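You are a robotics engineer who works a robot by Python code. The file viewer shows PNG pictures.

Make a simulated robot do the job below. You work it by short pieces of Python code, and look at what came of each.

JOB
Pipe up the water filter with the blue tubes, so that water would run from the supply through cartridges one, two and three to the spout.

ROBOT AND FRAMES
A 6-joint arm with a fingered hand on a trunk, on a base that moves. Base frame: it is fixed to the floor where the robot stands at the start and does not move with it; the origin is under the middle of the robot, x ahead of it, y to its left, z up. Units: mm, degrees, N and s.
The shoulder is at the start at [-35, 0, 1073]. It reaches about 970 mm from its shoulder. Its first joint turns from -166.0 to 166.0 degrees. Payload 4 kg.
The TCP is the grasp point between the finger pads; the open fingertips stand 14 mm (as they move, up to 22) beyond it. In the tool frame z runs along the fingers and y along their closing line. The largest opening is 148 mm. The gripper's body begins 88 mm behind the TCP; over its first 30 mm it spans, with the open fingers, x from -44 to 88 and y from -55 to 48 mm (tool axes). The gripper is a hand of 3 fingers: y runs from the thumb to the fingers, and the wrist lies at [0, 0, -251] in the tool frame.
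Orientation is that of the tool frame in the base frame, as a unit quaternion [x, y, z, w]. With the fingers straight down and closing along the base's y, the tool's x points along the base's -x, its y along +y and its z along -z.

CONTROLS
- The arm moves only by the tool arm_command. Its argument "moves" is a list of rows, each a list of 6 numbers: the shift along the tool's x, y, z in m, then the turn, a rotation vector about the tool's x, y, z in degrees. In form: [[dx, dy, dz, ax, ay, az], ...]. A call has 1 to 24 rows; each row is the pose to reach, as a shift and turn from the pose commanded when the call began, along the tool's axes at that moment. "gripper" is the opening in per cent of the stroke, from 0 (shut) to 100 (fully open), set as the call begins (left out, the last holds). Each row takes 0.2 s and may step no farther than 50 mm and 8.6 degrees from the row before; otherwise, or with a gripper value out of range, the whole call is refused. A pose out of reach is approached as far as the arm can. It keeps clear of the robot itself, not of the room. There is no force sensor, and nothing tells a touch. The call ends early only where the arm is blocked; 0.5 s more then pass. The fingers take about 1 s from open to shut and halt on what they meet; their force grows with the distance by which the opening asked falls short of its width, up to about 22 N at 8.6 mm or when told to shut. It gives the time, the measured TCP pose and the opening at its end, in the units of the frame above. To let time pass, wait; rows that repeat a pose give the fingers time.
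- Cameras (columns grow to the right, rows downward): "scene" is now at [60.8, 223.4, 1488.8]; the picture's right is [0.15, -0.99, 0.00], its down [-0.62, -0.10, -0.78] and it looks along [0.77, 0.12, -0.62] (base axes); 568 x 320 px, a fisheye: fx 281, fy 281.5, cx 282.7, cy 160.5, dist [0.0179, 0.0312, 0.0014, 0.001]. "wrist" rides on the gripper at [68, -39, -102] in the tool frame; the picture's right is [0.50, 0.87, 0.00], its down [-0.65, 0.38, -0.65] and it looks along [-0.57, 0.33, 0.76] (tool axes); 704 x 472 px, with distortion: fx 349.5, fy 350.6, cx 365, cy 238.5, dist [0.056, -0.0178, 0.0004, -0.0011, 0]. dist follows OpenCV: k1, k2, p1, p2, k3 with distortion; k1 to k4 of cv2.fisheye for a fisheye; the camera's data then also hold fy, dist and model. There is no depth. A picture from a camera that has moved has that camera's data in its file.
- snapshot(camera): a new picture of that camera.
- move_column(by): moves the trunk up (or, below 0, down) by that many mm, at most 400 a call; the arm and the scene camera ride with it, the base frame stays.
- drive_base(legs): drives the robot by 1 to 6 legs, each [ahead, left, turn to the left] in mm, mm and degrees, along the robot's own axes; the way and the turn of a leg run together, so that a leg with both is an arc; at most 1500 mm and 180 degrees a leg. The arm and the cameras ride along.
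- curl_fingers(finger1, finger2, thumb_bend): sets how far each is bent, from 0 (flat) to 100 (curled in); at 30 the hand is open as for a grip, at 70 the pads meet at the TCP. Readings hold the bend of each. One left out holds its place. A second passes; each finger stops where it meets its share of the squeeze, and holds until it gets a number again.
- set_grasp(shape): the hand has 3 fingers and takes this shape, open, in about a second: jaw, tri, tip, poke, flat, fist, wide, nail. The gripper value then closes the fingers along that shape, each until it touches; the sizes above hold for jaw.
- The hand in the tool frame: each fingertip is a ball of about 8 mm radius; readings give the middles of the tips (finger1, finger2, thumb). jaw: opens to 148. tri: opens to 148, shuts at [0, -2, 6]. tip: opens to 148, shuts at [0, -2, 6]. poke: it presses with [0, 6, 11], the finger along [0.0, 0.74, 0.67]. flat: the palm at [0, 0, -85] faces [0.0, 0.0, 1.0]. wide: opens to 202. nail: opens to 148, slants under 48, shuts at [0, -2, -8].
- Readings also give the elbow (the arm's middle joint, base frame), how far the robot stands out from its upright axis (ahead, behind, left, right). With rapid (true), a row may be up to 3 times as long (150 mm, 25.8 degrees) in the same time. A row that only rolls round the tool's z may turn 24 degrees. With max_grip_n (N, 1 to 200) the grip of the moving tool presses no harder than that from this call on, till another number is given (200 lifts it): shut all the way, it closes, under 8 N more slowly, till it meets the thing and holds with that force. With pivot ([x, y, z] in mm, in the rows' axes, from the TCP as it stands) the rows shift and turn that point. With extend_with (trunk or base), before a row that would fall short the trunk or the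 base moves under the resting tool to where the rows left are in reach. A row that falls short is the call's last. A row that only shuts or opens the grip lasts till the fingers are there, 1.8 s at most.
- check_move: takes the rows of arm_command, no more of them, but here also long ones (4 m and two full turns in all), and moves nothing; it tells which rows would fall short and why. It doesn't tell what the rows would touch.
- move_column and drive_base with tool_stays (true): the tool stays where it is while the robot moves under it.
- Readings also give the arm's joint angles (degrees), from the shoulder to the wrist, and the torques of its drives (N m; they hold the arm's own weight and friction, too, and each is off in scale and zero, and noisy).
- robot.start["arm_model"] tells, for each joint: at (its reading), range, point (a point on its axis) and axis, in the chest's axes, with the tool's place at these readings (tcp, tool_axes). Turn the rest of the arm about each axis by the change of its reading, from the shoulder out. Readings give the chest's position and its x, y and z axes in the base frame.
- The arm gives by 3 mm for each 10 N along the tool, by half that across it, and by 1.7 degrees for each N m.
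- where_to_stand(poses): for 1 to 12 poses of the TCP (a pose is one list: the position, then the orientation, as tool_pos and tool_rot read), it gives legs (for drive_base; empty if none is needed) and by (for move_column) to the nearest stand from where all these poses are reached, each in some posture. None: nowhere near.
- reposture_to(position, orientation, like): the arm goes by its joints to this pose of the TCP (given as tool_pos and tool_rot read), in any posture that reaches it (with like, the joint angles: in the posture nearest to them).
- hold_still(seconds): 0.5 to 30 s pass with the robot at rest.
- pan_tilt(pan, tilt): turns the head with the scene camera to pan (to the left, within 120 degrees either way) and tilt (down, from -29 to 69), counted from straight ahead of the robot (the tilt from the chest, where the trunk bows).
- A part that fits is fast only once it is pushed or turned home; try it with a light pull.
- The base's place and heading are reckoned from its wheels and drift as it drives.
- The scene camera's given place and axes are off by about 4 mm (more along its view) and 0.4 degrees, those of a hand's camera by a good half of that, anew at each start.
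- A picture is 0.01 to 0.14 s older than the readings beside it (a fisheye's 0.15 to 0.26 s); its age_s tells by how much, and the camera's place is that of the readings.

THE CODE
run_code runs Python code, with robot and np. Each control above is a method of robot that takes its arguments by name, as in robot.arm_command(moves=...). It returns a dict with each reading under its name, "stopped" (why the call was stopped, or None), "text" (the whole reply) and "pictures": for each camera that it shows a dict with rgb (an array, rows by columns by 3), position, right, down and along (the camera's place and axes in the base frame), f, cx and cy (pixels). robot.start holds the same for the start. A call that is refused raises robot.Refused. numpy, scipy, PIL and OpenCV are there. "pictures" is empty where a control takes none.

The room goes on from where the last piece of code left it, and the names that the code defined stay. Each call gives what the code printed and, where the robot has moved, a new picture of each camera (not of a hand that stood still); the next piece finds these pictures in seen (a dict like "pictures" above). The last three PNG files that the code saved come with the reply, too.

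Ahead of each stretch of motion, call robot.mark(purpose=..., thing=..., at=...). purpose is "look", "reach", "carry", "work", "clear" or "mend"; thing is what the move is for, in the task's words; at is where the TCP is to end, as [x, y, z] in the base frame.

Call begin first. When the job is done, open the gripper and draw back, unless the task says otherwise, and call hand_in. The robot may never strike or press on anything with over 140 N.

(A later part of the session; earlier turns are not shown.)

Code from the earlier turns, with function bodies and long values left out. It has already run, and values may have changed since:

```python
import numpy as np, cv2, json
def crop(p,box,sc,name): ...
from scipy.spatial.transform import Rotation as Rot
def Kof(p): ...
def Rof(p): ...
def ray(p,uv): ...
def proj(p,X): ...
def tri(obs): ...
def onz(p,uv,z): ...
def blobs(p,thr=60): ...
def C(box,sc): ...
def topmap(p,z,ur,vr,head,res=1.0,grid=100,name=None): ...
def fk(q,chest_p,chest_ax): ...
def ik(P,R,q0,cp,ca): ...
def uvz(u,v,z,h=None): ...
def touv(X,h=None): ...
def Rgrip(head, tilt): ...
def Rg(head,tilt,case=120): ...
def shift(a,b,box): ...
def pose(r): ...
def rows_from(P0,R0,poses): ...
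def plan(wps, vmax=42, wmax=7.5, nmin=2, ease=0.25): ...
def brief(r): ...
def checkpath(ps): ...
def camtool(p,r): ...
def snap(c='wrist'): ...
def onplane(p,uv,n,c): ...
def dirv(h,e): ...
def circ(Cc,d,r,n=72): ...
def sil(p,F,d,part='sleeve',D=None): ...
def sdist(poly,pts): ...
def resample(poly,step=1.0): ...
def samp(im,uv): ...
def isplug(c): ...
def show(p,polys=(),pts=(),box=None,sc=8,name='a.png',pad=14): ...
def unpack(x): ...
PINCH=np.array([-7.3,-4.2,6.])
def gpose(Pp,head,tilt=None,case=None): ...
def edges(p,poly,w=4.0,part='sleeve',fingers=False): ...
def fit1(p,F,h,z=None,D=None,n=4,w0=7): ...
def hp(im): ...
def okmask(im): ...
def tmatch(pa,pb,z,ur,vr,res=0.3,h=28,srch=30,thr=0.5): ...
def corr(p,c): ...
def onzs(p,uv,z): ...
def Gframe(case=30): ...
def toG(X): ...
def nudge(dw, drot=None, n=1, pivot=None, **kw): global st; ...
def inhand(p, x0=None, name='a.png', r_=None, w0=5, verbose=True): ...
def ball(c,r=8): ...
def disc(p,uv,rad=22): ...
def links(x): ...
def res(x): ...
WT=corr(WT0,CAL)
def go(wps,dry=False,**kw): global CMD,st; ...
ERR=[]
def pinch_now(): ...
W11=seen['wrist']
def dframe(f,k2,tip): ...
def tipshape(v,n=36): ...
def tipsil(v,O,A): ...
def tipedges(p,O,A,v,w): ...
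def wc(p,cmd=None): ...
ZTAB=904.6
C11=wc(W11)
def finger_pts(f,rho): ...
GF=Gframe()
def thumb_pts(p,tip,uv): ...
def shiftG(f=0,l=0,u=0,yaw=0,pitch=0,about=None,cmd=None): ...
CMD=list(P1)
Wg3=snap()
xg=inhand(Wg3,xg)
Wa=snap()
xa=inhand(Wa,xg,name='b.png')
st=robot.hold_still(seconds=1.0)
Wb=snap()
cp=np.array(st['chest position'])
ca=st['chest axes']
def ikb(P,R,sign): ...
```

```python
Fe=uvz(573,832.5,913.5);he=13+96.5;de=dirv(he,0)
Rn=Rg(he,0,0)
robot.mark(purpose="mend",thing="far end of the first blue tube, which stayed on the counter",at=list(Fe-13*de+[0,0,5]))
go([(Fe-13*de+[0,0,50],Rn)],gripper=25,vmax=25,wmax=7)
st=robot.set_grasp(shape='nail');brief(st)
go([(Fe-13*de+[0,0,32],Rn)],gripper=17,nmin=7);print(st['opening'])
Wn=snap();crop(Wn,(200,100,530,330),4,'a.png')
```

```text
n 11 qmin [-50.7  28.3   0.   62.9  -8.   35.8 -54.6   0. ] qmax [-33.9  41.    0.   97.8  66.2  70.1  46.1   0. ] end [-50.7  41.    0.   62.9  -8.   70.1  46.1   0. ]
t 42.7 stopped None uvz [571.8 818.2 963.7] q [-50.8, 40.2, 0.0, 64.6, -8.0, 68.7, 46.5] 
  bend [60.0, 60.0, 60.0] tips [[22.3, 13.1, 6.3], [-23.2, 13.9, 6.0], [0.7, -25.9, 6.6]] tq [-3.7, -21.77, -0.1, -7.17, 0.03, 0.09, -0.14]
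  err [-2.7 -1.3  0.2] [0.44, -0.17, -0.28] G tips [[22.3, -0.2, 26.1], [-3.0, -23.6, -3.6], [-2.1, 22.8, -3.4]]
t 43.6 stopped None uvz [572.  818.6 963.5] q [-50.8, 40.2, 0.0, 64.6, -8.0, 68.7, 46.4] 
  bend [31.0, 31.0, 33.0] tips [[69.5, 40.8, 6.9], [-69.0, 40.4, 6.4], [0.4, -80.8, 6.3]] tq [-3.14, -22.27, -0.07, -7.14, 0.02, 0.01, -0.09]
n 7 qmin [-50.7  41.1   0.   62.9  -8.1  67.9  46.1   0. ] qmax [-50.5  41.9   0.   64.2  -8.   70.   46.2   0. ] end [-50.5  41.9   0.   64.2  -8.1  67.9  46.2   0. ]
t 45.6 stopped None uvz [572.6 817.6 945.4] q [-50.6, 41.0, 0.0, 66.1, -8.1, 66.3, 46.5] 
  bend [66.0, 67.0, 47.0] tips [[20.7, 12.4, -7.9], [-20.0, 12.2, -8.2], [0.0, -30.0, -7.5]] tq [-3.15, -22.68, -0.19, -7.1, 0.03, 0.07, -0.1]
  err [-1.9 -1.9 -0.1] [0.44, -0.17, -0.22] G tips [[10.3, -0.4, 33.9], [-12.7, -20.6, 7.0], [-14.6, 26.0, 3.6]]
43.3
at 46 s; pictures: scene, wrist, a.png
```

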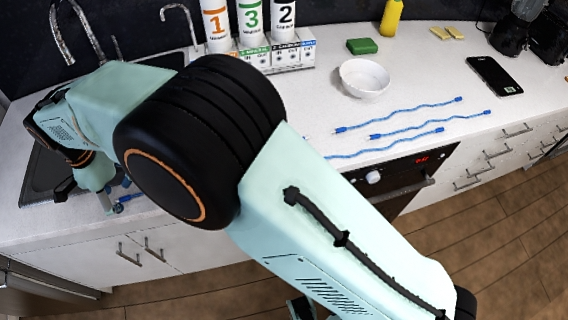

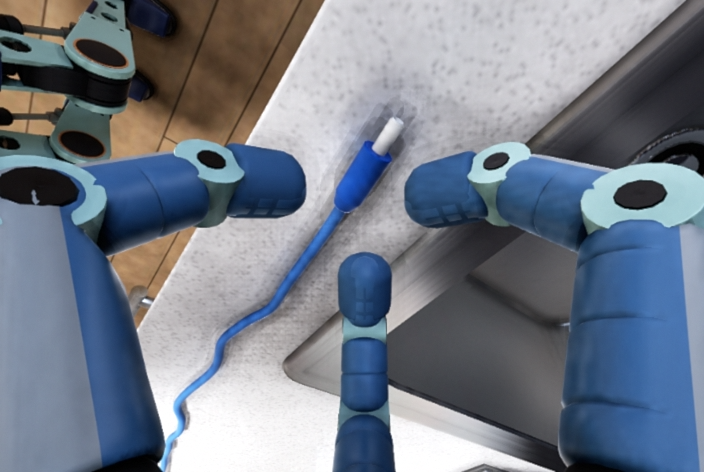

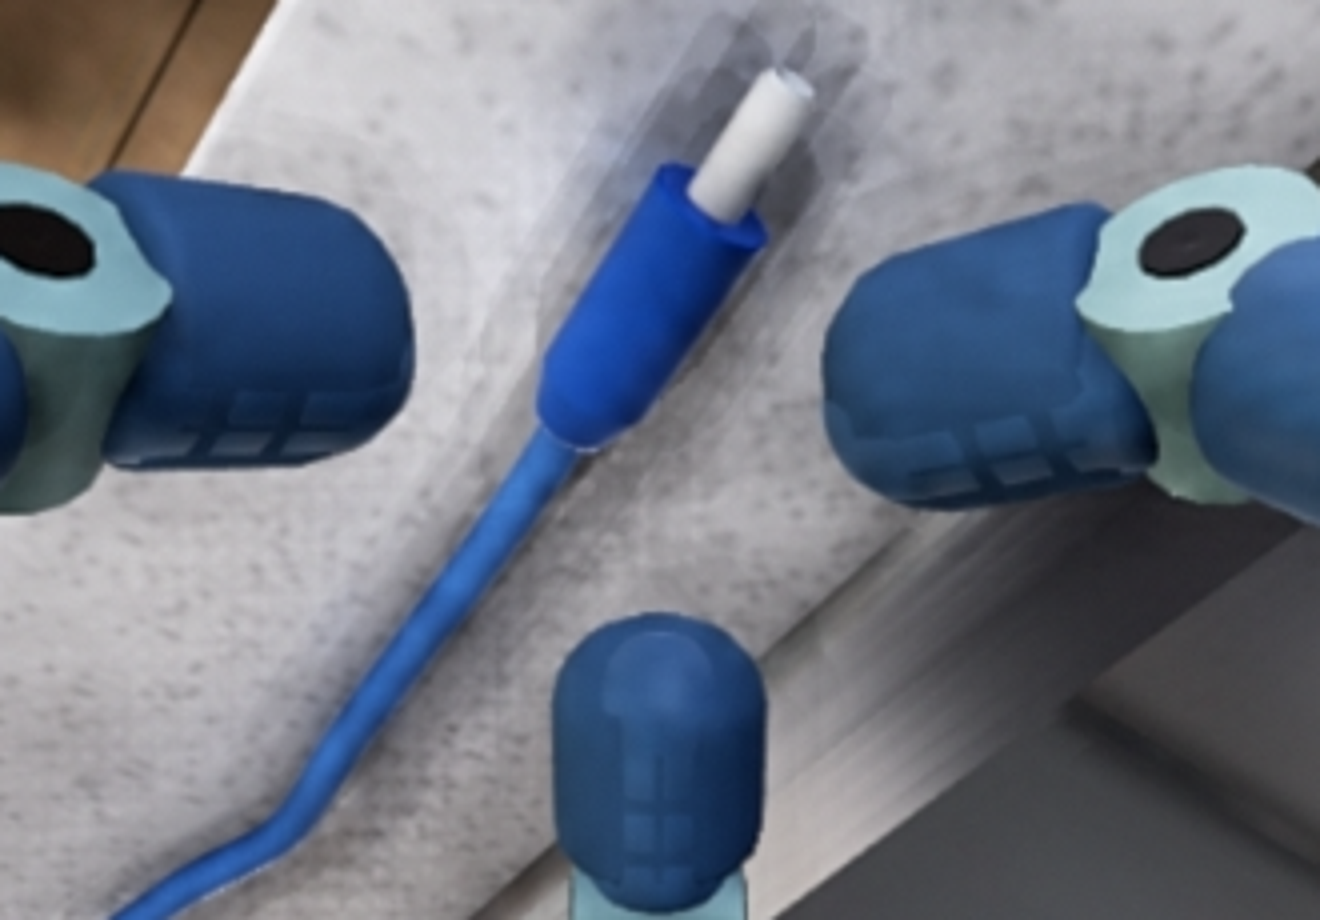

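```python
Cn=wc(Wn);x1,e_,sd=fit1(Cn,Fe,he,w0=8);print(touv(x1[:3]),x1[3],len(e_),sd)
Fe=x1[:3].copy();he=x1[3];de=dirv(he,0);le=np.array([-de[1],de[0],0]);Rn=Rg(he,0,0)
Pn=Fe-14*de-3.5*le
go([(Pn+[0,0,1.5],Rn)],vmax=10);print(st['opening'])
tq0=st['joint torques'][1]
for i in range(4):
    go([(CMD[0]+[0,0,-1.5],CMD[1])],nmin=1)
    if st['joint torques'][1]-tq0>1.2: break
Wn2=snap();crop(Wn2,(230,110,500,310),5,'a.png');x1,e_,sd=fit1(wc(Wn2),Fe,he,w0=6);print(touv(x1[:3]),x1[3],len(e_),sd,CMD[1].T@(x1[:3]-CMD[0]))
```

```text
[573.3 830.4 913.7] 109.1203725324535 164 0.14646910471674712
n 6 qmin [-50.5  42.1   0.   64.4  -8.2  64.4  46.2   0. ] qmax [-49.7  43.7   0.   65.8  -8.1  67.6  46.3   0. ] end [-49.7  43.7   0.   65.8  -8.2  64.4  46.3   0. ]
t 47.4 stopped None uvz [575.7 816.8 914.8] q [-49.9, 43.0, 0.0, 67.6, -8.2, 63.0, 46.9] 
  bend [69.0, 69.0, 57.0] tips [[19.2, 10.1, -8.2], [-18.8, 10.3, -7.8], [0.0, -19.6, -7.8]] tq [-3.07, -22.66, -0.07, -7.11, 0.0, 0.0, -0.12]
  err [-2.6 -0.  -0.4] [0.44, -0.17, -0.32] G tips [[8.5, 0.9, 32.2], [-12.3, -18.3, 6.8], [-11.5, 17.0, 7.8]]
25.0
n 2 qmin [-49.7  43.8   0.   65.8  -8.2  64.2  46.3   0. ] qmax [-49.7  43.8   0.   65.9  -8.2  64.3  46.3   0. ] end [-49.7  43.8   0.   65.9  -8.2  64.2  46.3   0. ]
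t 47.9 stopped None uvz [575.9 816.5 913.7] q [-49.9, 43.0, 0.0, 67.6, -8.2, 62.8, 46.9] 
  bend [69.0, 69.0, 57.0] tips [[19.2, 10.1, -8.2], [-18.8, 10.3, -7.8], [0.0, -19.6, -7.8]] tq [-3.21, -22.46, -0.12, -6.78, 0.01, -0.02, -0.09]
  err [-2.3 -0.4  0. ] [0.44, -0.17, -0.32] G tips [[8.5, 0.9, 32.2], [-12.3, -18.3, 6.8], [-11.5, 17.0, 7.8]]
n 2 qmin [-49.7  43.9   0.   66.   -8.2  64.   46.3   0. ] qmax [-49.7  43.9   0.   66.   -8.2  64.1  46.3   0. ] end [-49.7  43.9   0.   66.   -8.2  64.   46.3   0. ]
t 48.5 stopped None uvz [576.2 815.7 911.5] q [-49.8, 43.2, 0.0, 67.5, -8.2, 62.7, 46.8] 
  bend [69.0, 69.0, 57.0] tips [[19.2, 10.1, -8.2], [-18.8, 10.3, -7.8], [0.0, -19.6, -7.8]] tq [-3.02, -22.4, -0.09, -7.12, 0.04, 0.06, -0.13]
  err [-2.1 -1.1 -0.7] [0.44, -0.17, -0.32] G tips [[8.5, 0.9, 32.2], [-12.3, -18.3, 6.8], [-11.5, 17.0, 7.8]]
n 2 qmin [-49.7  43.9   0.   66.   -8.2  63.8  46.3   0. ] qmax [-49.7  44.    0.   66.1  -8.2  63.9  46.3   0. ] end [-49.7  44.    0.   66.1  -8.2  63.8  46.3   0. ]
t 49.2 stopped None uvz [575.3 816.3 910.7] q [-49.8, 43.2, 0.0, 67.7, -8.2, 62.5, 46.9] 
  bend [69.0, 69.0, 57.0] tips [[19.2, 10.1, -8.2], [-18.8, 10.3, -7.8], [0.0, -19.6, -7.8]] tq [-3.37, -22.98, -0.15, -6.81, -0.05, 0.0, -0.08]
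  err [-3.  -0.5  0. ] [0.44, -0.17, -0.32] G tips [[8.5, 0.9, 32.2], [-12.3, -18.3, 6.8], [-11.5, 17.0, 7.8]]
n 2 qmin [-49.7  44.    0.   66.1  -8.2  63.7  46.3   0. ] qmax [-49.7  44.1   0.   66.1  -8.2  63.8  46.3   0. ] end [-49.7  44.1   0.   66.1  -8.2  63.7  46.3   0. ]
t 49.8 stopped None uvz [576.2 817.1 911.1] q [-49.8, 43.5, 0.0, 67.4, -8.2, 62.6, 46.8] 
  bend [69.0, 69.0, 57.0] tips [[19.2, 10.1, -8.2], [-18.8, 10.3, -7.8], [0.0, -19.6, -7.8]] tq [-3.46, -21.84, -0.12, -6.89, 0.05, -0.02, -0.07]
  err [-2.1  0.3  1.9] [0.44, -0.17, -0.32] G tips [[8.5, 0.9, 32.2], [-12.3, -18.3, 6.8], [-11.5, 17.0, 7.8]]
[572.9 829.6 914.5] 109.10849081146941 153 0.3502914916906515 [13.2 -4.  -5.3]
at 50 s; pictures: scene, wrist, a.png
```

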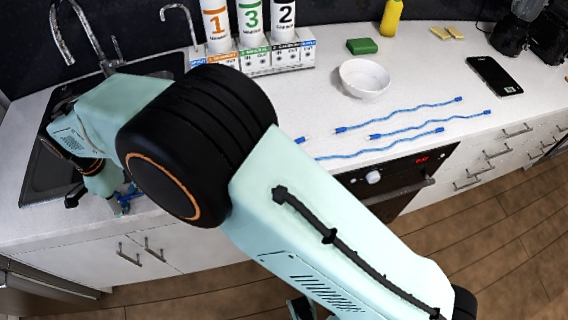

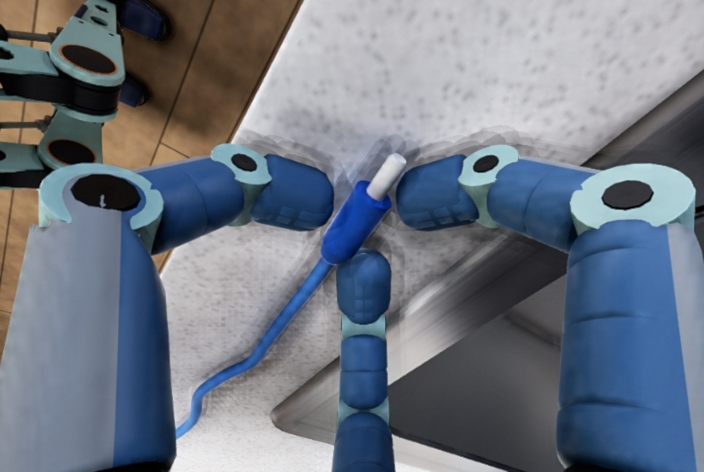

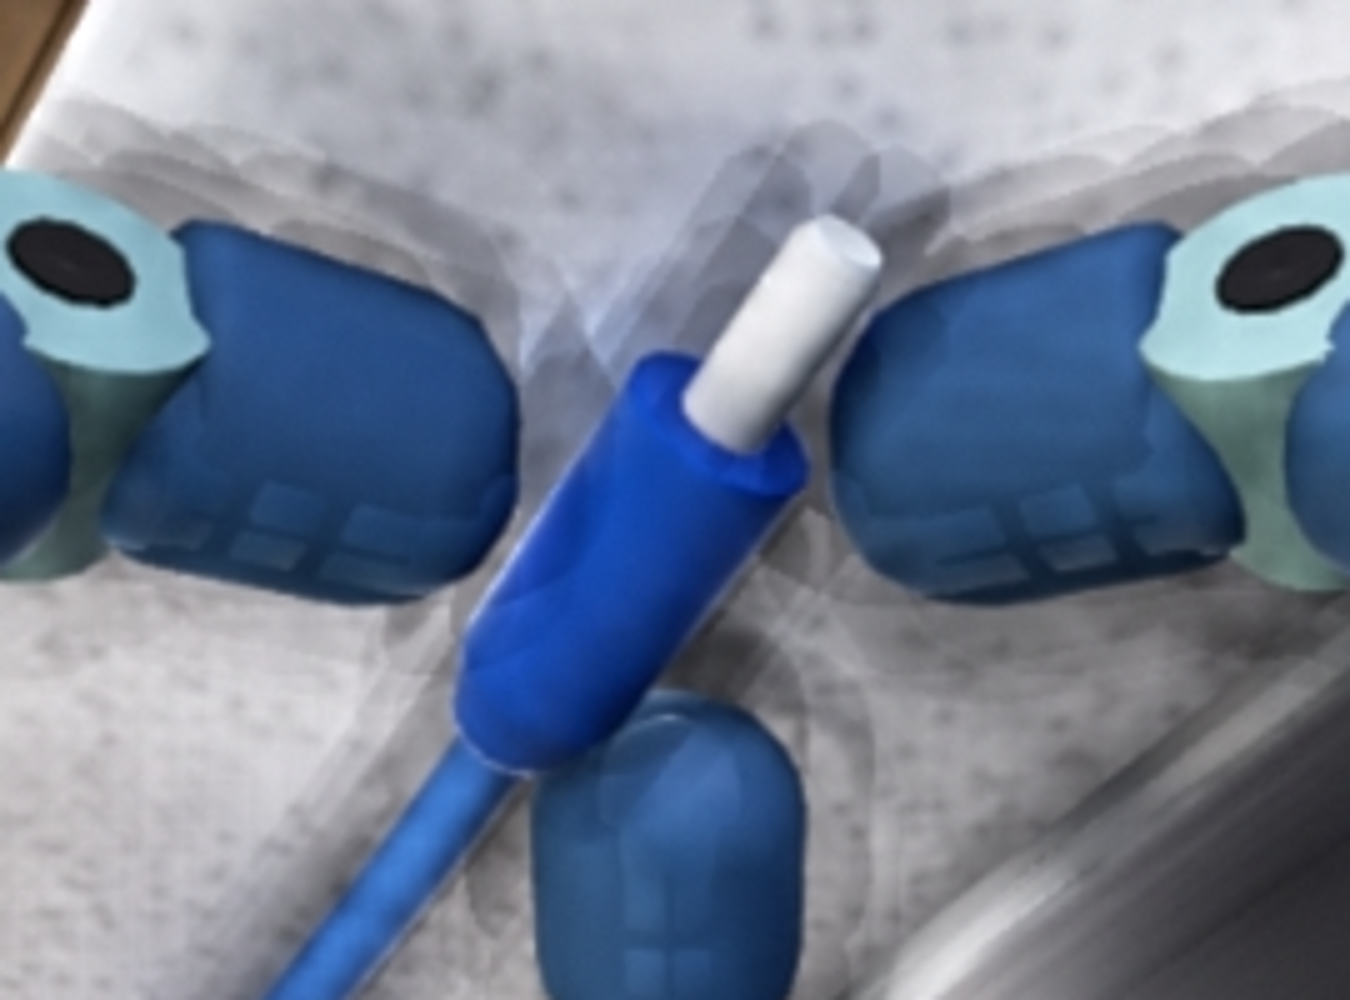

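```python
for f,uv,n_,rd in [('t',(244,163),[1,0,0],[0,-1,0]),('f',(485,163),[.5,-.866,0],[.866,.5,0])]:
    X=onplane(WT,disc(Wn2,uv)[0],np.array(n_,float),9.5);print(f,X@rd,X[2])
go([(CMD[0]+[0,0,-1.5],CMD[1])],nmin=1)
def intool(p,x0,name='a.png',w0=5):
    global GF,PINCH
    g,pn=GF,PINCH;GF=np.array([[1,0,0],[0,-1,0],[0,0,-1.]]).T;PINCH=np.zeros(3)
    try: return inhand(p,x0,name=name,w0=w0)
    finally: GF,PINCH=g,pn
xa=intool(snap(),[13.2,4,5.5,0,0],name=None)
st=robot.arm_command(moves=[[0]*6]*5,gripper=0,max_grip_n=5);brief(st);print(st['opening'])
Wn3=snap();xb=intool(Wn3,xa,name='b.png')
```

```text
t 42.22957390978969 -15.143054856662147
f 41.981195749856916 -15.722601604853622
n 2 qmin [-49.7  44.2   0.   66.2  -8.3  63.5  46.3   0. ] qmax [-49.7  44.2   0.   66.2  -8.3  63.6  46.3   0. ] end [-49.7  44.2   0.   66.2  -8.3  63.5  46.3   0. ]
t 50.7 stopped None uvz [577.2 816.5 909.8] q [-49.7, 43.6, 0.0, 67.3, -8.2, 62.5, 46.7] 
  bend [69.0, 69.0, 56.0] tips [[18.5, 10.2, -9.2], [-17.6, 9.6, -9.1], [-0.7, -20.6, -8.7]] tq [-2.29, -20.3, -0.14, -5.99, -0.27, -0.15, -0.08]
  err [-1.1 -0.3  2.1] [0.44, -0.17, -0.32] G tips [[7.3, 0.4, 32.4], [-12.9, -17.1, 8.2], [-12.9, 17.5, 7.5]]
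inhand [13.53, 4.51, 7.27, 0.65, 2.39] sd [0.16, 0.14, 0.34, 0.21, 0.44] n 149 17 rms 0.26 tip [28.1  4.7  7.9]
t 51.8 stopped None uvz [577.2 816.1 909.3] q [-49.7, 43.6, 0.0, 67.4, -8.2, 62.5, 46.8] 
  bend [72.0, 72.0, 58.0] tips [[12.2, 7.5, -8.1], [-13.4, 7.9, -8.6], [0.1, -16.8, -9.1]] tq [-2.76, -21.07, -0.11, -6.51, -0.04, -0.09, -0.12]
18.0
inhand [14.61, 6.4, 9.17, 3.2, 3.73] sd [0.32, 0.29, 0.72, 0.39, 0.78] n 58 15 rms 0.29 tip [29.2  7.2 10.1]
at 52 s; pictures: scene, wrist, b.png
```

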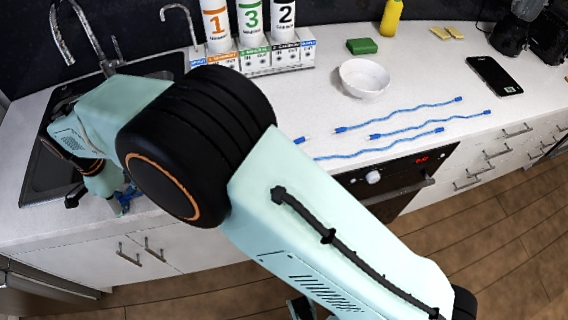

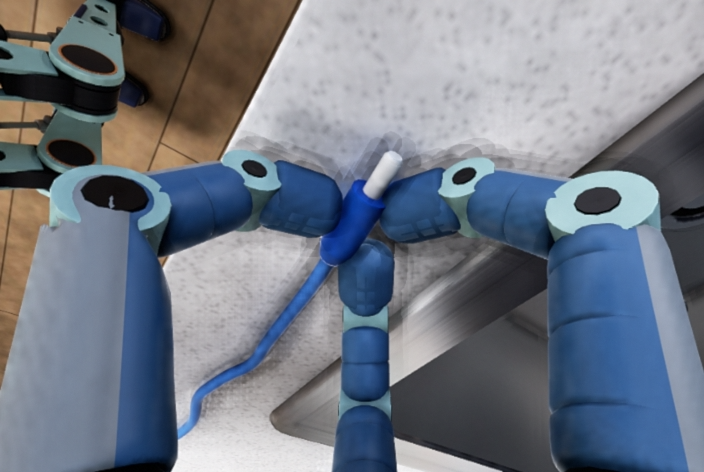

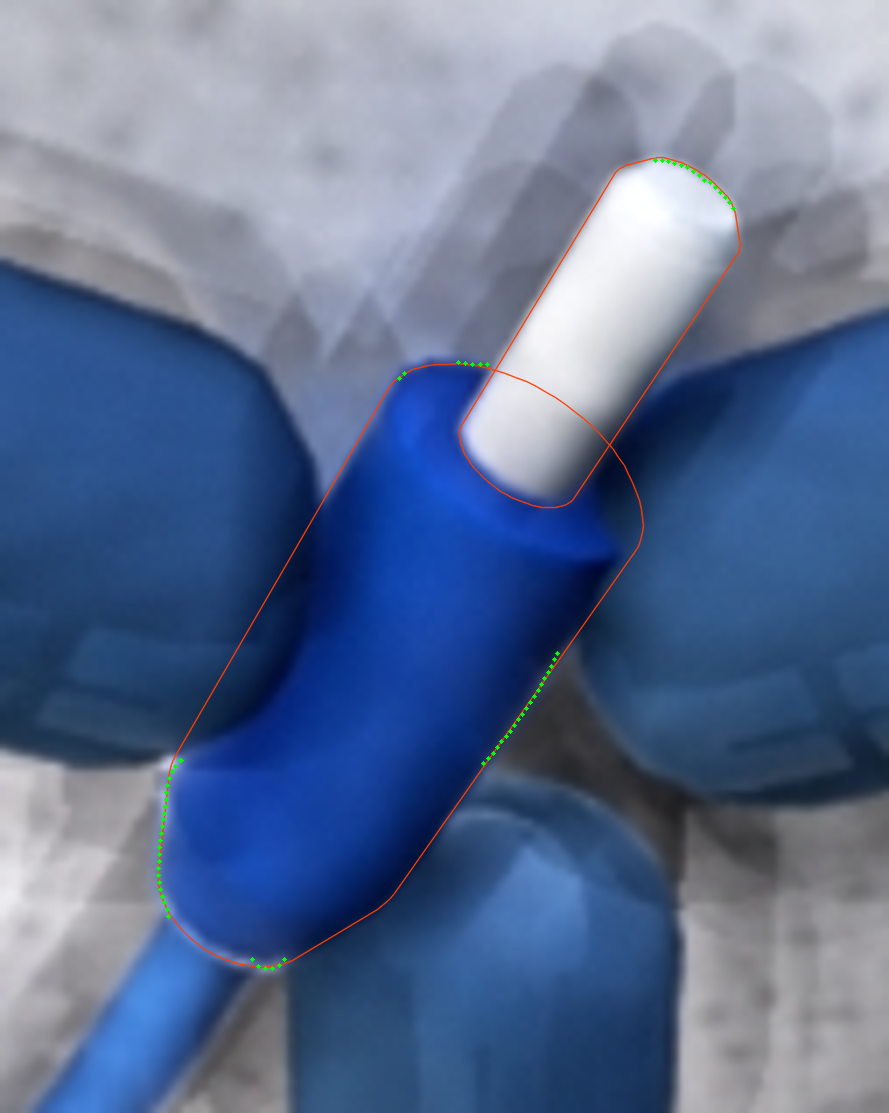

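```python
robot.mark(purpose="carry",thing="first blue tube's end",at=list(CMD[0]+[0,0,32]))
go([(CMD[0]+[0,0,32],CMD[1])],vmax=8);print(st['opening'])
Wn4=snap();xc_=intool(Wn4,xb,name='b.png')
st=robot.hold_still(seconds=1.5);brief(st);print(st['opening'])
Wn5=snap();xd=intool(Wn5,xc_,name='a.png')
```

```text
n 7 qmin [-50.   42.3   0.   64.3  -8.2  63.8  46.1   0. ] qmax [-49.7  44.1   0.   66.   -8.1  67.3  46.3   0. ] end [-50.   42.3   0.   64.3  -8.1  67.3  46.1   0. ]
t 53.5 stopped None uvz [577.6 815.3 939.9] q [-50.0, 41.5, 0.0, 66.1, -8.0, 65.9, 46.5] 
  bend [72.0, 72.0, 58.0] tips [[11.3, 7.8, -9.2], [-12.6, 7.2, -9.4], [-0.4, -17.4, -8.0]] tq [-3.21, -22.37, -0.16, -7.39, 0.03, 0.1, -0.11]
  err [-0.7 -1.6  0.2] [0.44, -0.17, -0.32] G tips [[2.6, -1.1, 26.7], [-11.1, -12.5, 10.7], [-11.1, 14.9, 8.5]]
16.8
inhand [12.84, 5.27, 3.94, 1.67, -0.74] sd [0.22, 0.16, 0.5, 0.2, 0.72] n 88 16 rms 0.4 tip [27.4  5.7  3.7]
t 55.0 stopped None uvz [577.7 815.2 939.9] q [-50.0, 41.5, 0.0, 66.1, -8.0, 65.9, 46.6] 
  bend [72.0, 72.0, 58.0] tips [[11.3, 7.8, -9.2], [-12.6, 7.2, -9.4], [-0.4, -17.4, -8.0]] tq [-3.17, -22.5, -0.08, -7.21, 0.01, 0.03, -0.11]
16.8
inhand [12.84, 5.27, 3.95, 1.7, -0.77] sd [0.23, 0.16, 0.51, 0.2, 0.71] n 86 16 rms 0.32 tip [27.4  5.7  3.7]
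at 55 s; pictures: scene, wrist, b.png, a.png
```

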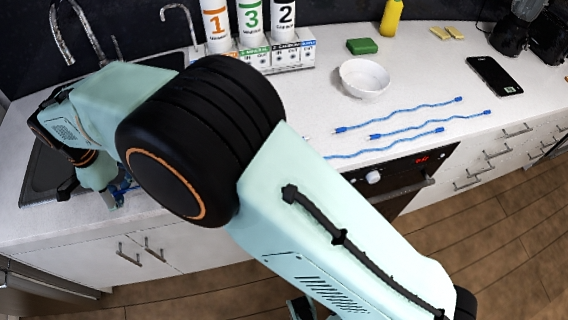

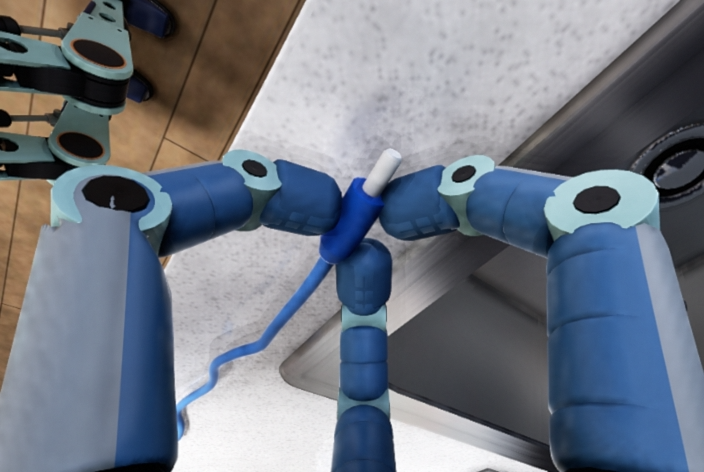

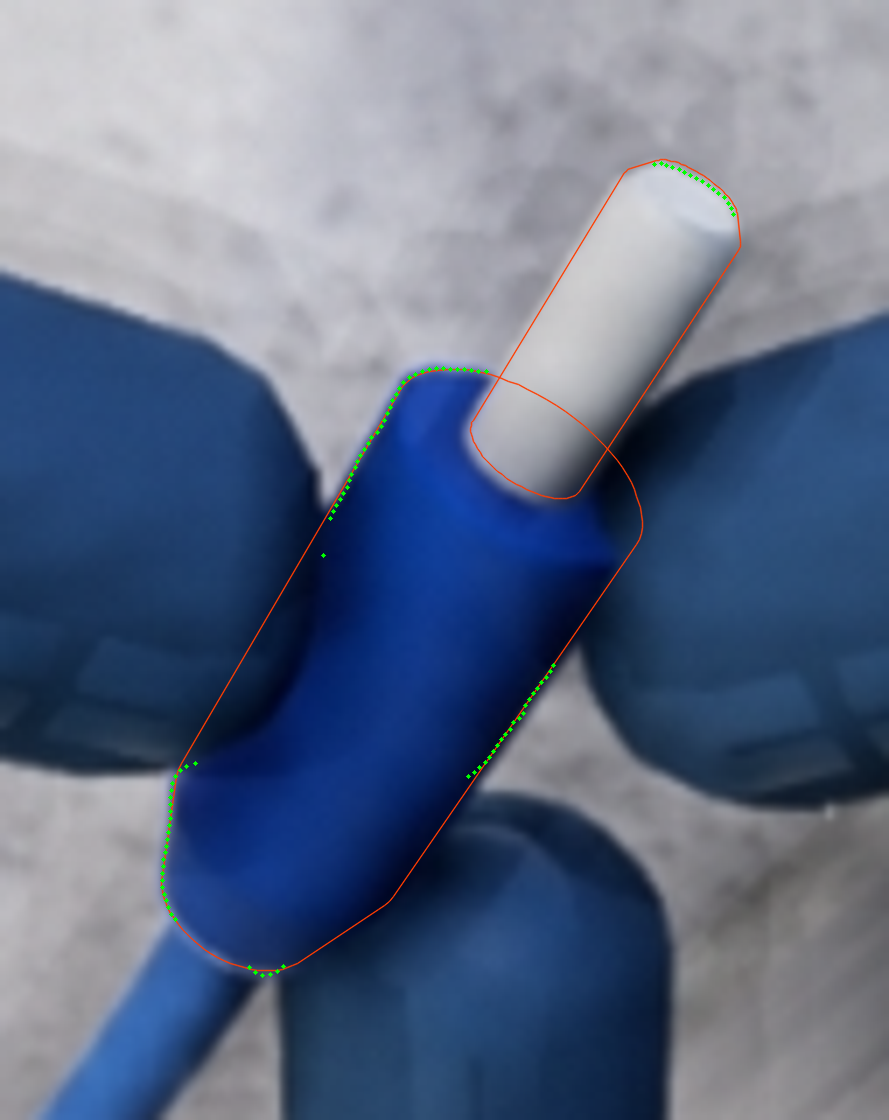

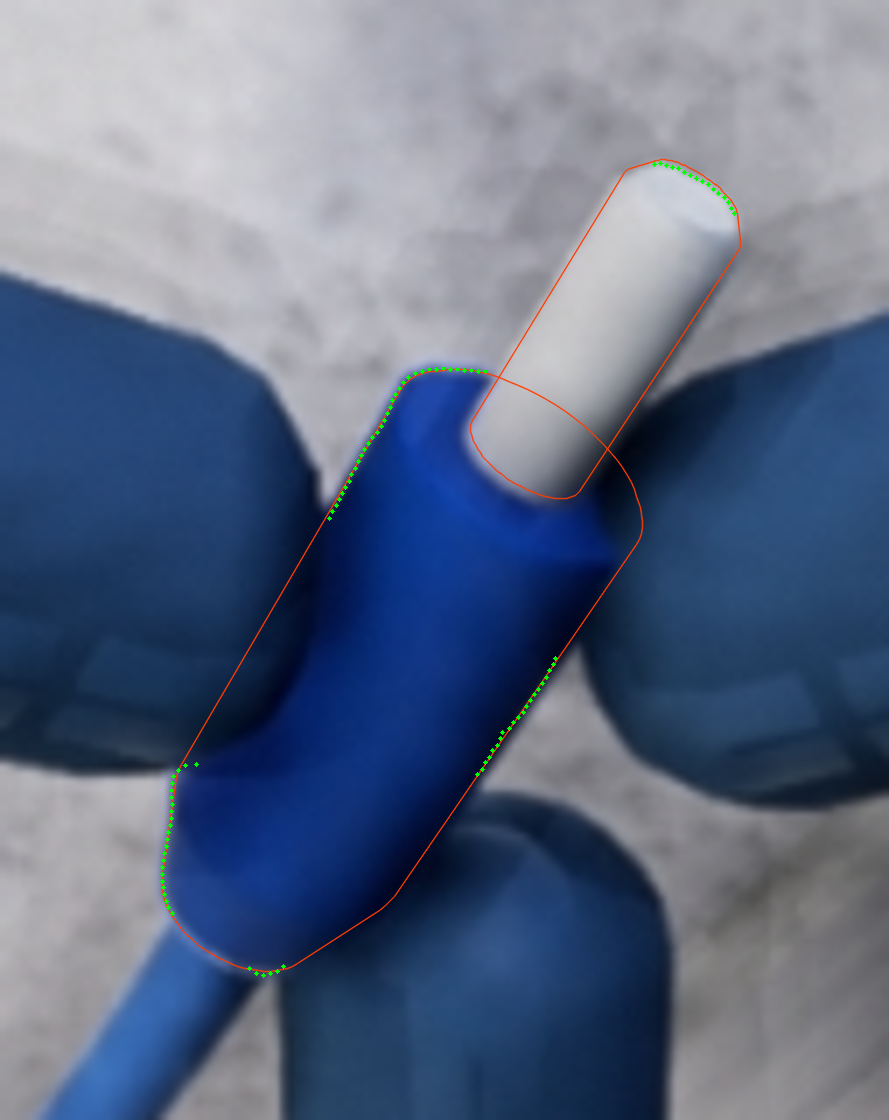

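```python
def tubeline(p,box):
    im=p['rgb'].astype(float);m=((im[...,2]-im[...,0])>75)&(im[...,2]>1.3*im[...,1]);pts=[]
    for y in range(box[1],box[3],4):
        xs=np.nonzero(m[y,box[0]:box[2]])[0]
        if 2<len(xs)<40: pts.append((xs.mean()+box[0],y))
    return np.array(pts)
Cup=wc(Wn5);Cdn=wc(Wn3,(CMD[0]-[0,0,30.3],CMD[1]))
a=touv(onzs(Cdn,tubeline(Wn3,(180,270,332,440)),911.0));ub=tubeline(Wn5,(180,270,332,440))
for uv in ub[::2]:
    zs=np.arange(905,950,.25);X=touv(np.array([onz(Cup,uv,z) for z in zs]));o=np.argsort(a[:,1]);du=X[:,0]-np.interp(X[:,1],a[o,1],a[o,0]);k=np.abs(du).argmin();print(X[k],end=' ')
topmap(Cdn,911,(520,680),(350,860),13,res=0.4,grid=50,name='a.png');topmap(Cup,911,(520,680),(350,860),13,res=0.4,grid=50,name='b.png')
```

```text
[579.3 782.9 938.5] [579.9 778.1 939. ] [580.5 772.5 939. ] [581.2 765.6 938.2] [581.6 758.4 937.8] [581.9 751.7 937.8] [582.7 742.9 936.5] [583.4 733.1 935. ] [583.8 726.5 935.8] [585.2 714.6 933.5] [583.3 697.3 930. ] [578.3 678.7 927.5] [576.6 666.9 927.5] [576.8 668.3 933. ] [577.1 671.5 939. ] [581.5 634.7 927.5] [585.9 577.7 909.5] [585.9 584.7 931.8]
at 55 s; pictures: a.png, b.png
```

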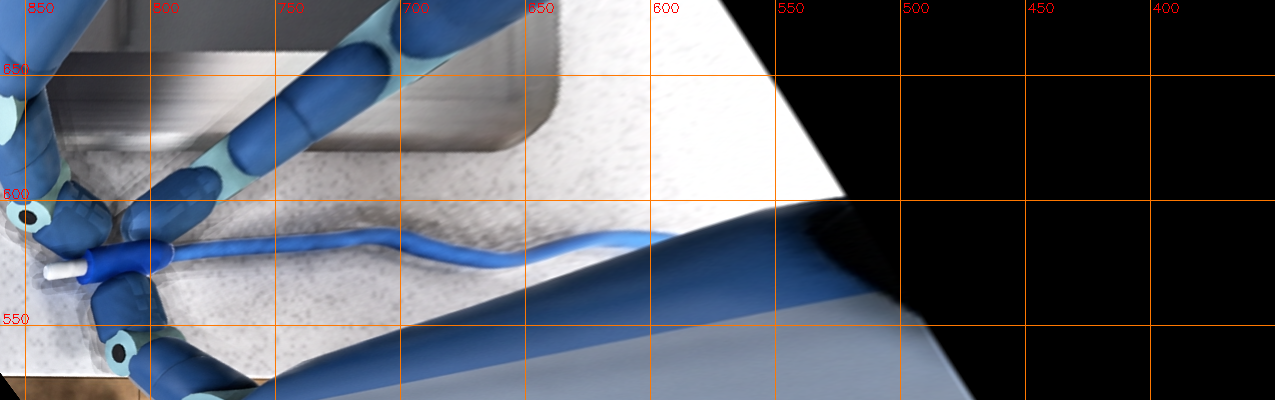

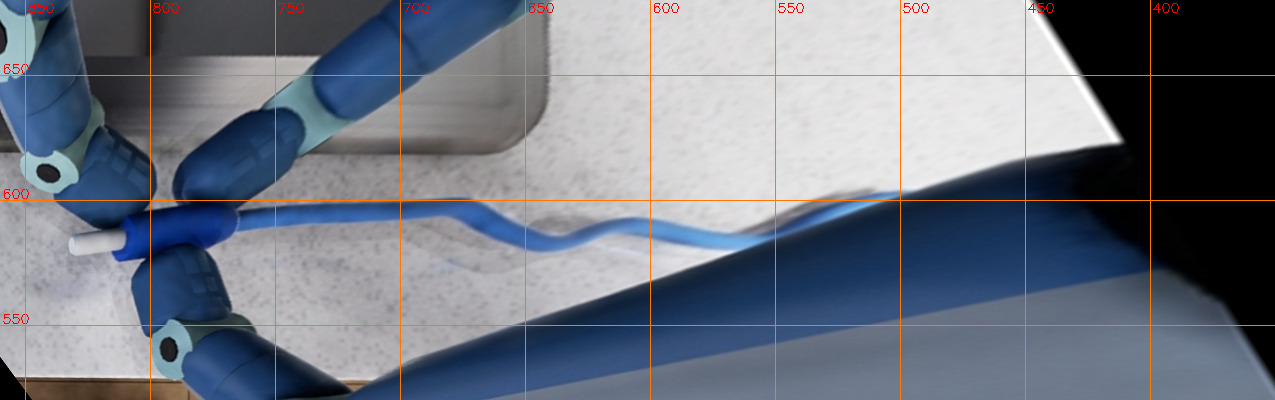

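```python
robot.mark(purpose="mend",thing="first blue tube's end: grip it farther back",at=list(Fe-62*de))
go([(CMD[0]-[0,0,30],CMD[1])],vmax=12)
st=robot.arm_command(moves=[[0]*6]*2,gripper=17);brief(st)
CASE=120;BACK=62
def tpose(F,h,dz=0,back=BACK,tilt=0,side=-3.6):
    d=dirv(h,0);l=np.array([-d[1],d[0],0]);P=F-back*d+side*l;P[2]=F[2]+dz;return P,Rg(h,tilt,120)
Fe=uvz(573,830,913.7)
Pm,Rm=tpose(Fe,he,22)
go([(CMD[0]+[0,0,20],CMD[1]),(Pm,Rm)],vmax=14,wmax=8,gripper=15)
Wt=snap();Ct=wc(Wt);x1,e_,sd=fit1(Ct,Fe,he,w0=8);print(touv(x1[:3]),x1[3],len(e_),sd)
_=show(Ct,[sil(Ct,x1[:3],dirv(x1[3],0)),sil(Ct,x1[:3],dirv(x1[3],0),'tip')],[e_],pad=40,sc=6)
```

```text
n 5 qmin [-50.   42.5   0.   64.6  -8.2  63.7  46.1   0. ] qmax [-49.7  44.1   0.   66.1  -8.1  66.8  46.3   0. ] end [-49.7  44.1   0.   66.1  -8.2  63.7  46.3   0. ]
t 56.5 stopped None uvz [575.4 816.3 909.2] q [-49.8, 43.3, 0.0, 67.9, -8.3, 62.3, 46.9] 
  bend [72.0, 72.0, 58.0] tips [[11.3, 7.8, -9.2], [-12.6, 7.2, -9.4], [0.2, -17.3, -9.1]] tq [-2.85, -22.31, -0.11, -6.89, 0.14, 0.08, -0.13]
  err [-2.9 -0.5 -0.5] [0.44, -0.17, -0.32] G tips [[2.6, -1.1, 26.7], [-11.1, -12.5, 10.7], [-11.6, 15.1, 9.7]]
t 57.6 stopped None uvz [575.6 816.1 909.2] q [-49.8, 43.3, 0.0, 67.8, -8.2, 62.4, 46.9] 
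  bend [70.0, 70.0, 56.0] tips [[15.9, 9.1, -8.4], [-16.3, 8.2, -9.8], [-0.1, -21.9, -7.9]] tq [-3.3, -22.28, -0.18, -6.84, 0.06, 0.06, -0.1]
n 19 qmin [-49.9  36.8   0.   65.   -8.2  62.  -76.7   0. ] qmax [-46.6  43.8   0.   74.8  -8.   66.2  46.3   0. ] end [-46.6  36.8   0.   74.8  -8.   62.  -76.7   0. ]
t 61.8 stopped None uvz [580.4 767.4 936.3] q [-46.6, 36.2, 0.0, 76.0, -7.8, 61.1, -76.5] 
  bend [70.0, 69.0, 57.0] tips [[16.9, 9.2, -7.9], [-17.3, 10.7, -8.1], [0.1, -19.2, -7.4]] tq [-2.95, -21.39, -0.17, -6.64, -0.04, 0.05, -0.11]
  err [-2.8 -1.3  0.6] [0.46, 0.09, -0.35] G tips [[7.1, 0.5, 30.1], [-11.6, -17.9, 8.1], [-11.0, 16.7, 7.8]]
[571.5 834.1 912.2] 110.95107280506771 134 0.24414802102459007
at 62 s; pictures: scene, wrist, a.png
```

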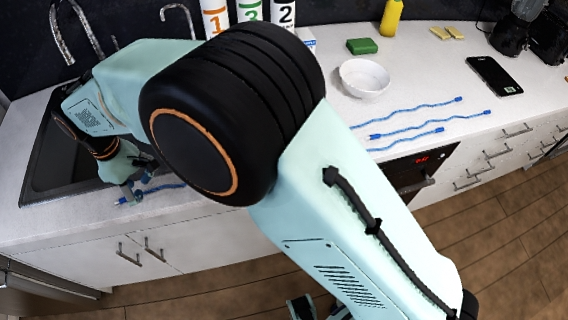

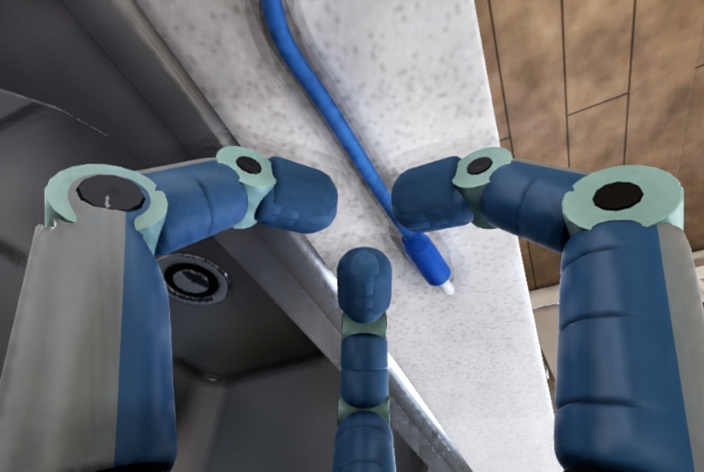

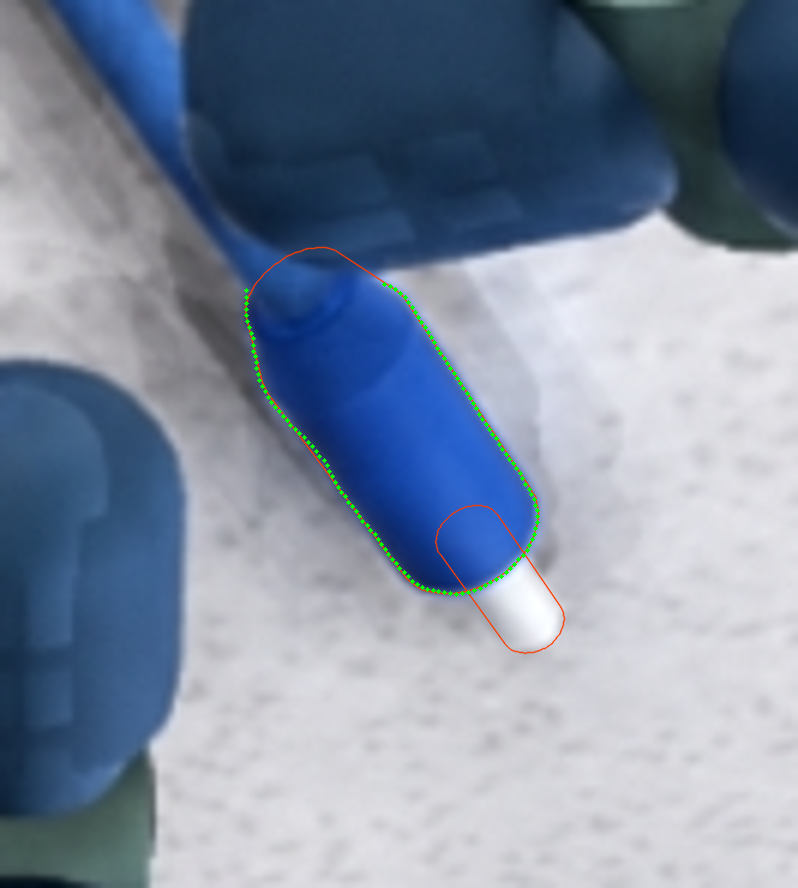

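```python
E_=np.array(ERR);print(touv(E_[-12:,:3].mean(0)),E_[-12:,:3].std(0),E_[-14:,3:].mean(0).round(2).tolist())
def rebase(n=10):
    global CMD,ERR
    e=np.mean(ERR[-n:],0);CMD=[CMD[0]+e[:3],Rot.from_rotvec(np.radians(e[3:])).as_matrix()@CMD[1]];ERR=[x-e for x in ERR];return e
e=rebase(12);ZP=913.7+e[2];ZTAB=ZP-6.4
def tubefit(p,F,h,z,s0=38,s1=90):
    d=dirv(h,0);l=np.array([-d[1],d[0],0]);pts=[];ts=np.arange(-14,14.01,.2)
    for s_ in np.arange(s0,s1,2.):
        X=F-s_*d+ts[:,None]*l;X[:,2]=z;c=samp(p['rgb'],proj(p,X));m=(c[:,2]-c[:,0]>70)&(c[:,2]>1.35*c[:,1])&(c[:,2]>110)
        k=np.nonzero(m)[0]
        if len(k) and 4.5<ts[k[-1]]-ts[k[0]]<10 and len(k)*0.2>4.5:
            a,b=k[0]-6,k[-1]+6
            if a>=0 and b<len(ts) and c[a,0]>60 and c[b,0]>60: pts.append((s_,(ts[k[0]]+ts[k[-1]])/2,ts[k[-1]]-ts[k[0]]))
    return np.array(pts)
Ct=wc(Wt);x1,e_,sd=fit1(Ct,x1[:3]+e[:3],x1[3],z=ZP,w0=5);Fe=x1[:3];he=x1[3];print(touv(Fe),he,sd)
tp=tubefit(Ct,Fe,he,ZP-0.8);print(tp.T)
```

```text
[-2.2 -0.8  0.2] [0.7 0.6 0.9] [0.41, -0.15, -0.33]
[569.7 832.3 913.9] 110.41530497533161 0.25115205252839923
[[56.  58.  60.  62.  64.  66.  68.  70.  72.  74.  76.  78.  80.  82.  84.  86.  88. ]
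 [ 0.2  0.3  0.3  0.4  0.4  0.4  0.4  0.6  0.7  0.7  0.9  1.   1.2  1.1  1.2  1.2  1.4]
 [ 4.8  5.   5.   5.2  5.2  5.6  5.6  5.2  5.4  5.4  5.4  5.6  5.2  5.4  5.6  5.6  5.6]]
at 62 s; pictures: none, as the robot has not moved
```

```python
TILT=0;CASE=120;GF=Gframe(120);PINCH=np.zeros(3)
go([tpose(Fe,he-1.0,-6.0,side=-3.6-0.8)],vmax=10)
Wp=snap();xa=inhand(Wp,[62,4.4,6,1,0],name=None)
st=robot.arm_command(moves=[[0]*6]*5,gripper=0,max_grip_n=4);brief(st);print(st['opening'],toG(st['fingertips']))
Wq=snap();crop(Wq,(240,130,520,360),5,'b.png')
robot.mark(purpose="carry",thing="first blue tube's end, to the spout's IN",at=list(uvz(850,591,960)))
go([(CMD[0]+[0,0,32],CMD[1])],vmax=8);print(st['opening'])
Wr=snap();crop(Wr,(240,130,520,360),5,'a.png')
```

```text
n 5 qmin [-46.6  36.4   0.   76.   -8.2  58.7 -76.5   0. ] qmax [-46.6  38.7   0.   76.1  -8.   60.7 -76.3   0. ] end [-46.6  38.7   0.   76.1  -8.2  58.7 -76.5   0. ]
t 63.2 stopped None uvz [580.7 770.9 908.1] q [-46.6, 38.7, 0.0, 76.2, -8.3, 58.9, -76.3] 
  bend [70.0, 70.0, 57.0] tips [[16.9, 9.6, -9.5], [-17.6, 10.1, -9.2], [-0.3, -18.6, -8.7]] tq [-2.73, -18.98, -0.12, -5.09, 0.0, -0.1, -0.07]
  err [-0.3 -0.2  0.2] [-0.15, 0.06, -0.03] G tips [[-0.1, 19.4, 9.5], [17.5, -10.2, 9.2], [-16.0, -9.6, 8.7]]
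inhand [62.36, 4.16, 5.51, 0.96, -0.59] sd [0.32, 0.08, 0.2, 0.18, 0.39] n 167 17 rms 0.27 tip [77.   4.4  5.4]
t 64.5 stopped None uvz [579.6 772.1 908.7] q [-46.7, 38.6, 0.0, 76.2, -8.2, 59.0, -76.4] 
  bend [73.0, 73.0, 63.0] tips [[10.1, 5.7, -7.6], [-10.4, 6.7, -8.2], [-0.2, -10.2, -8.4]] tq [-1.8, -17.14, -0.14, -4.86, -0.2, -0.1, -0.08]
4.1 [[-0.1 11.6  7.6]
 [11.  -5.7  8.2]
 [-8.7 -5.3  8.4]]
n 7 qmin [-46.9  36.7   0.   74.3  -8.2  59.  -76.7   0. ] qmax [-46.6  38.7   0.   75.9  -8.   62.6 -76.5   0. ] end [-46.9  36.7   0.   74.3  -8.   62.6 -76.7   0. ]
t 66.3 stopped None uvz [581.3 769.9 939.9] q [-46.9, 36.8, 0.0, 74.3, -8.0, 62.7, -76.7] 
  bend [73.0, 73.0, 63.0] tips [[10.1, 5.7, -7.6], [-10.1, 6.2, -7.5], [-0.2, -10.2, -8.4]] tq [-2.89, -21.31, -0.17, -7.07, -0.05, 0.12, -0.1]
  err [ 0.3 -1.3  0. ] [-0.15, 0.06, -0.03] G tips [[-0.1, 11.6, 7.6], [10.4, -5.6, 7.5], [-8.7, -5.3, 8.4]]
3.3
at 66 s; pictures: scene, wrist, b.png, a.png
```

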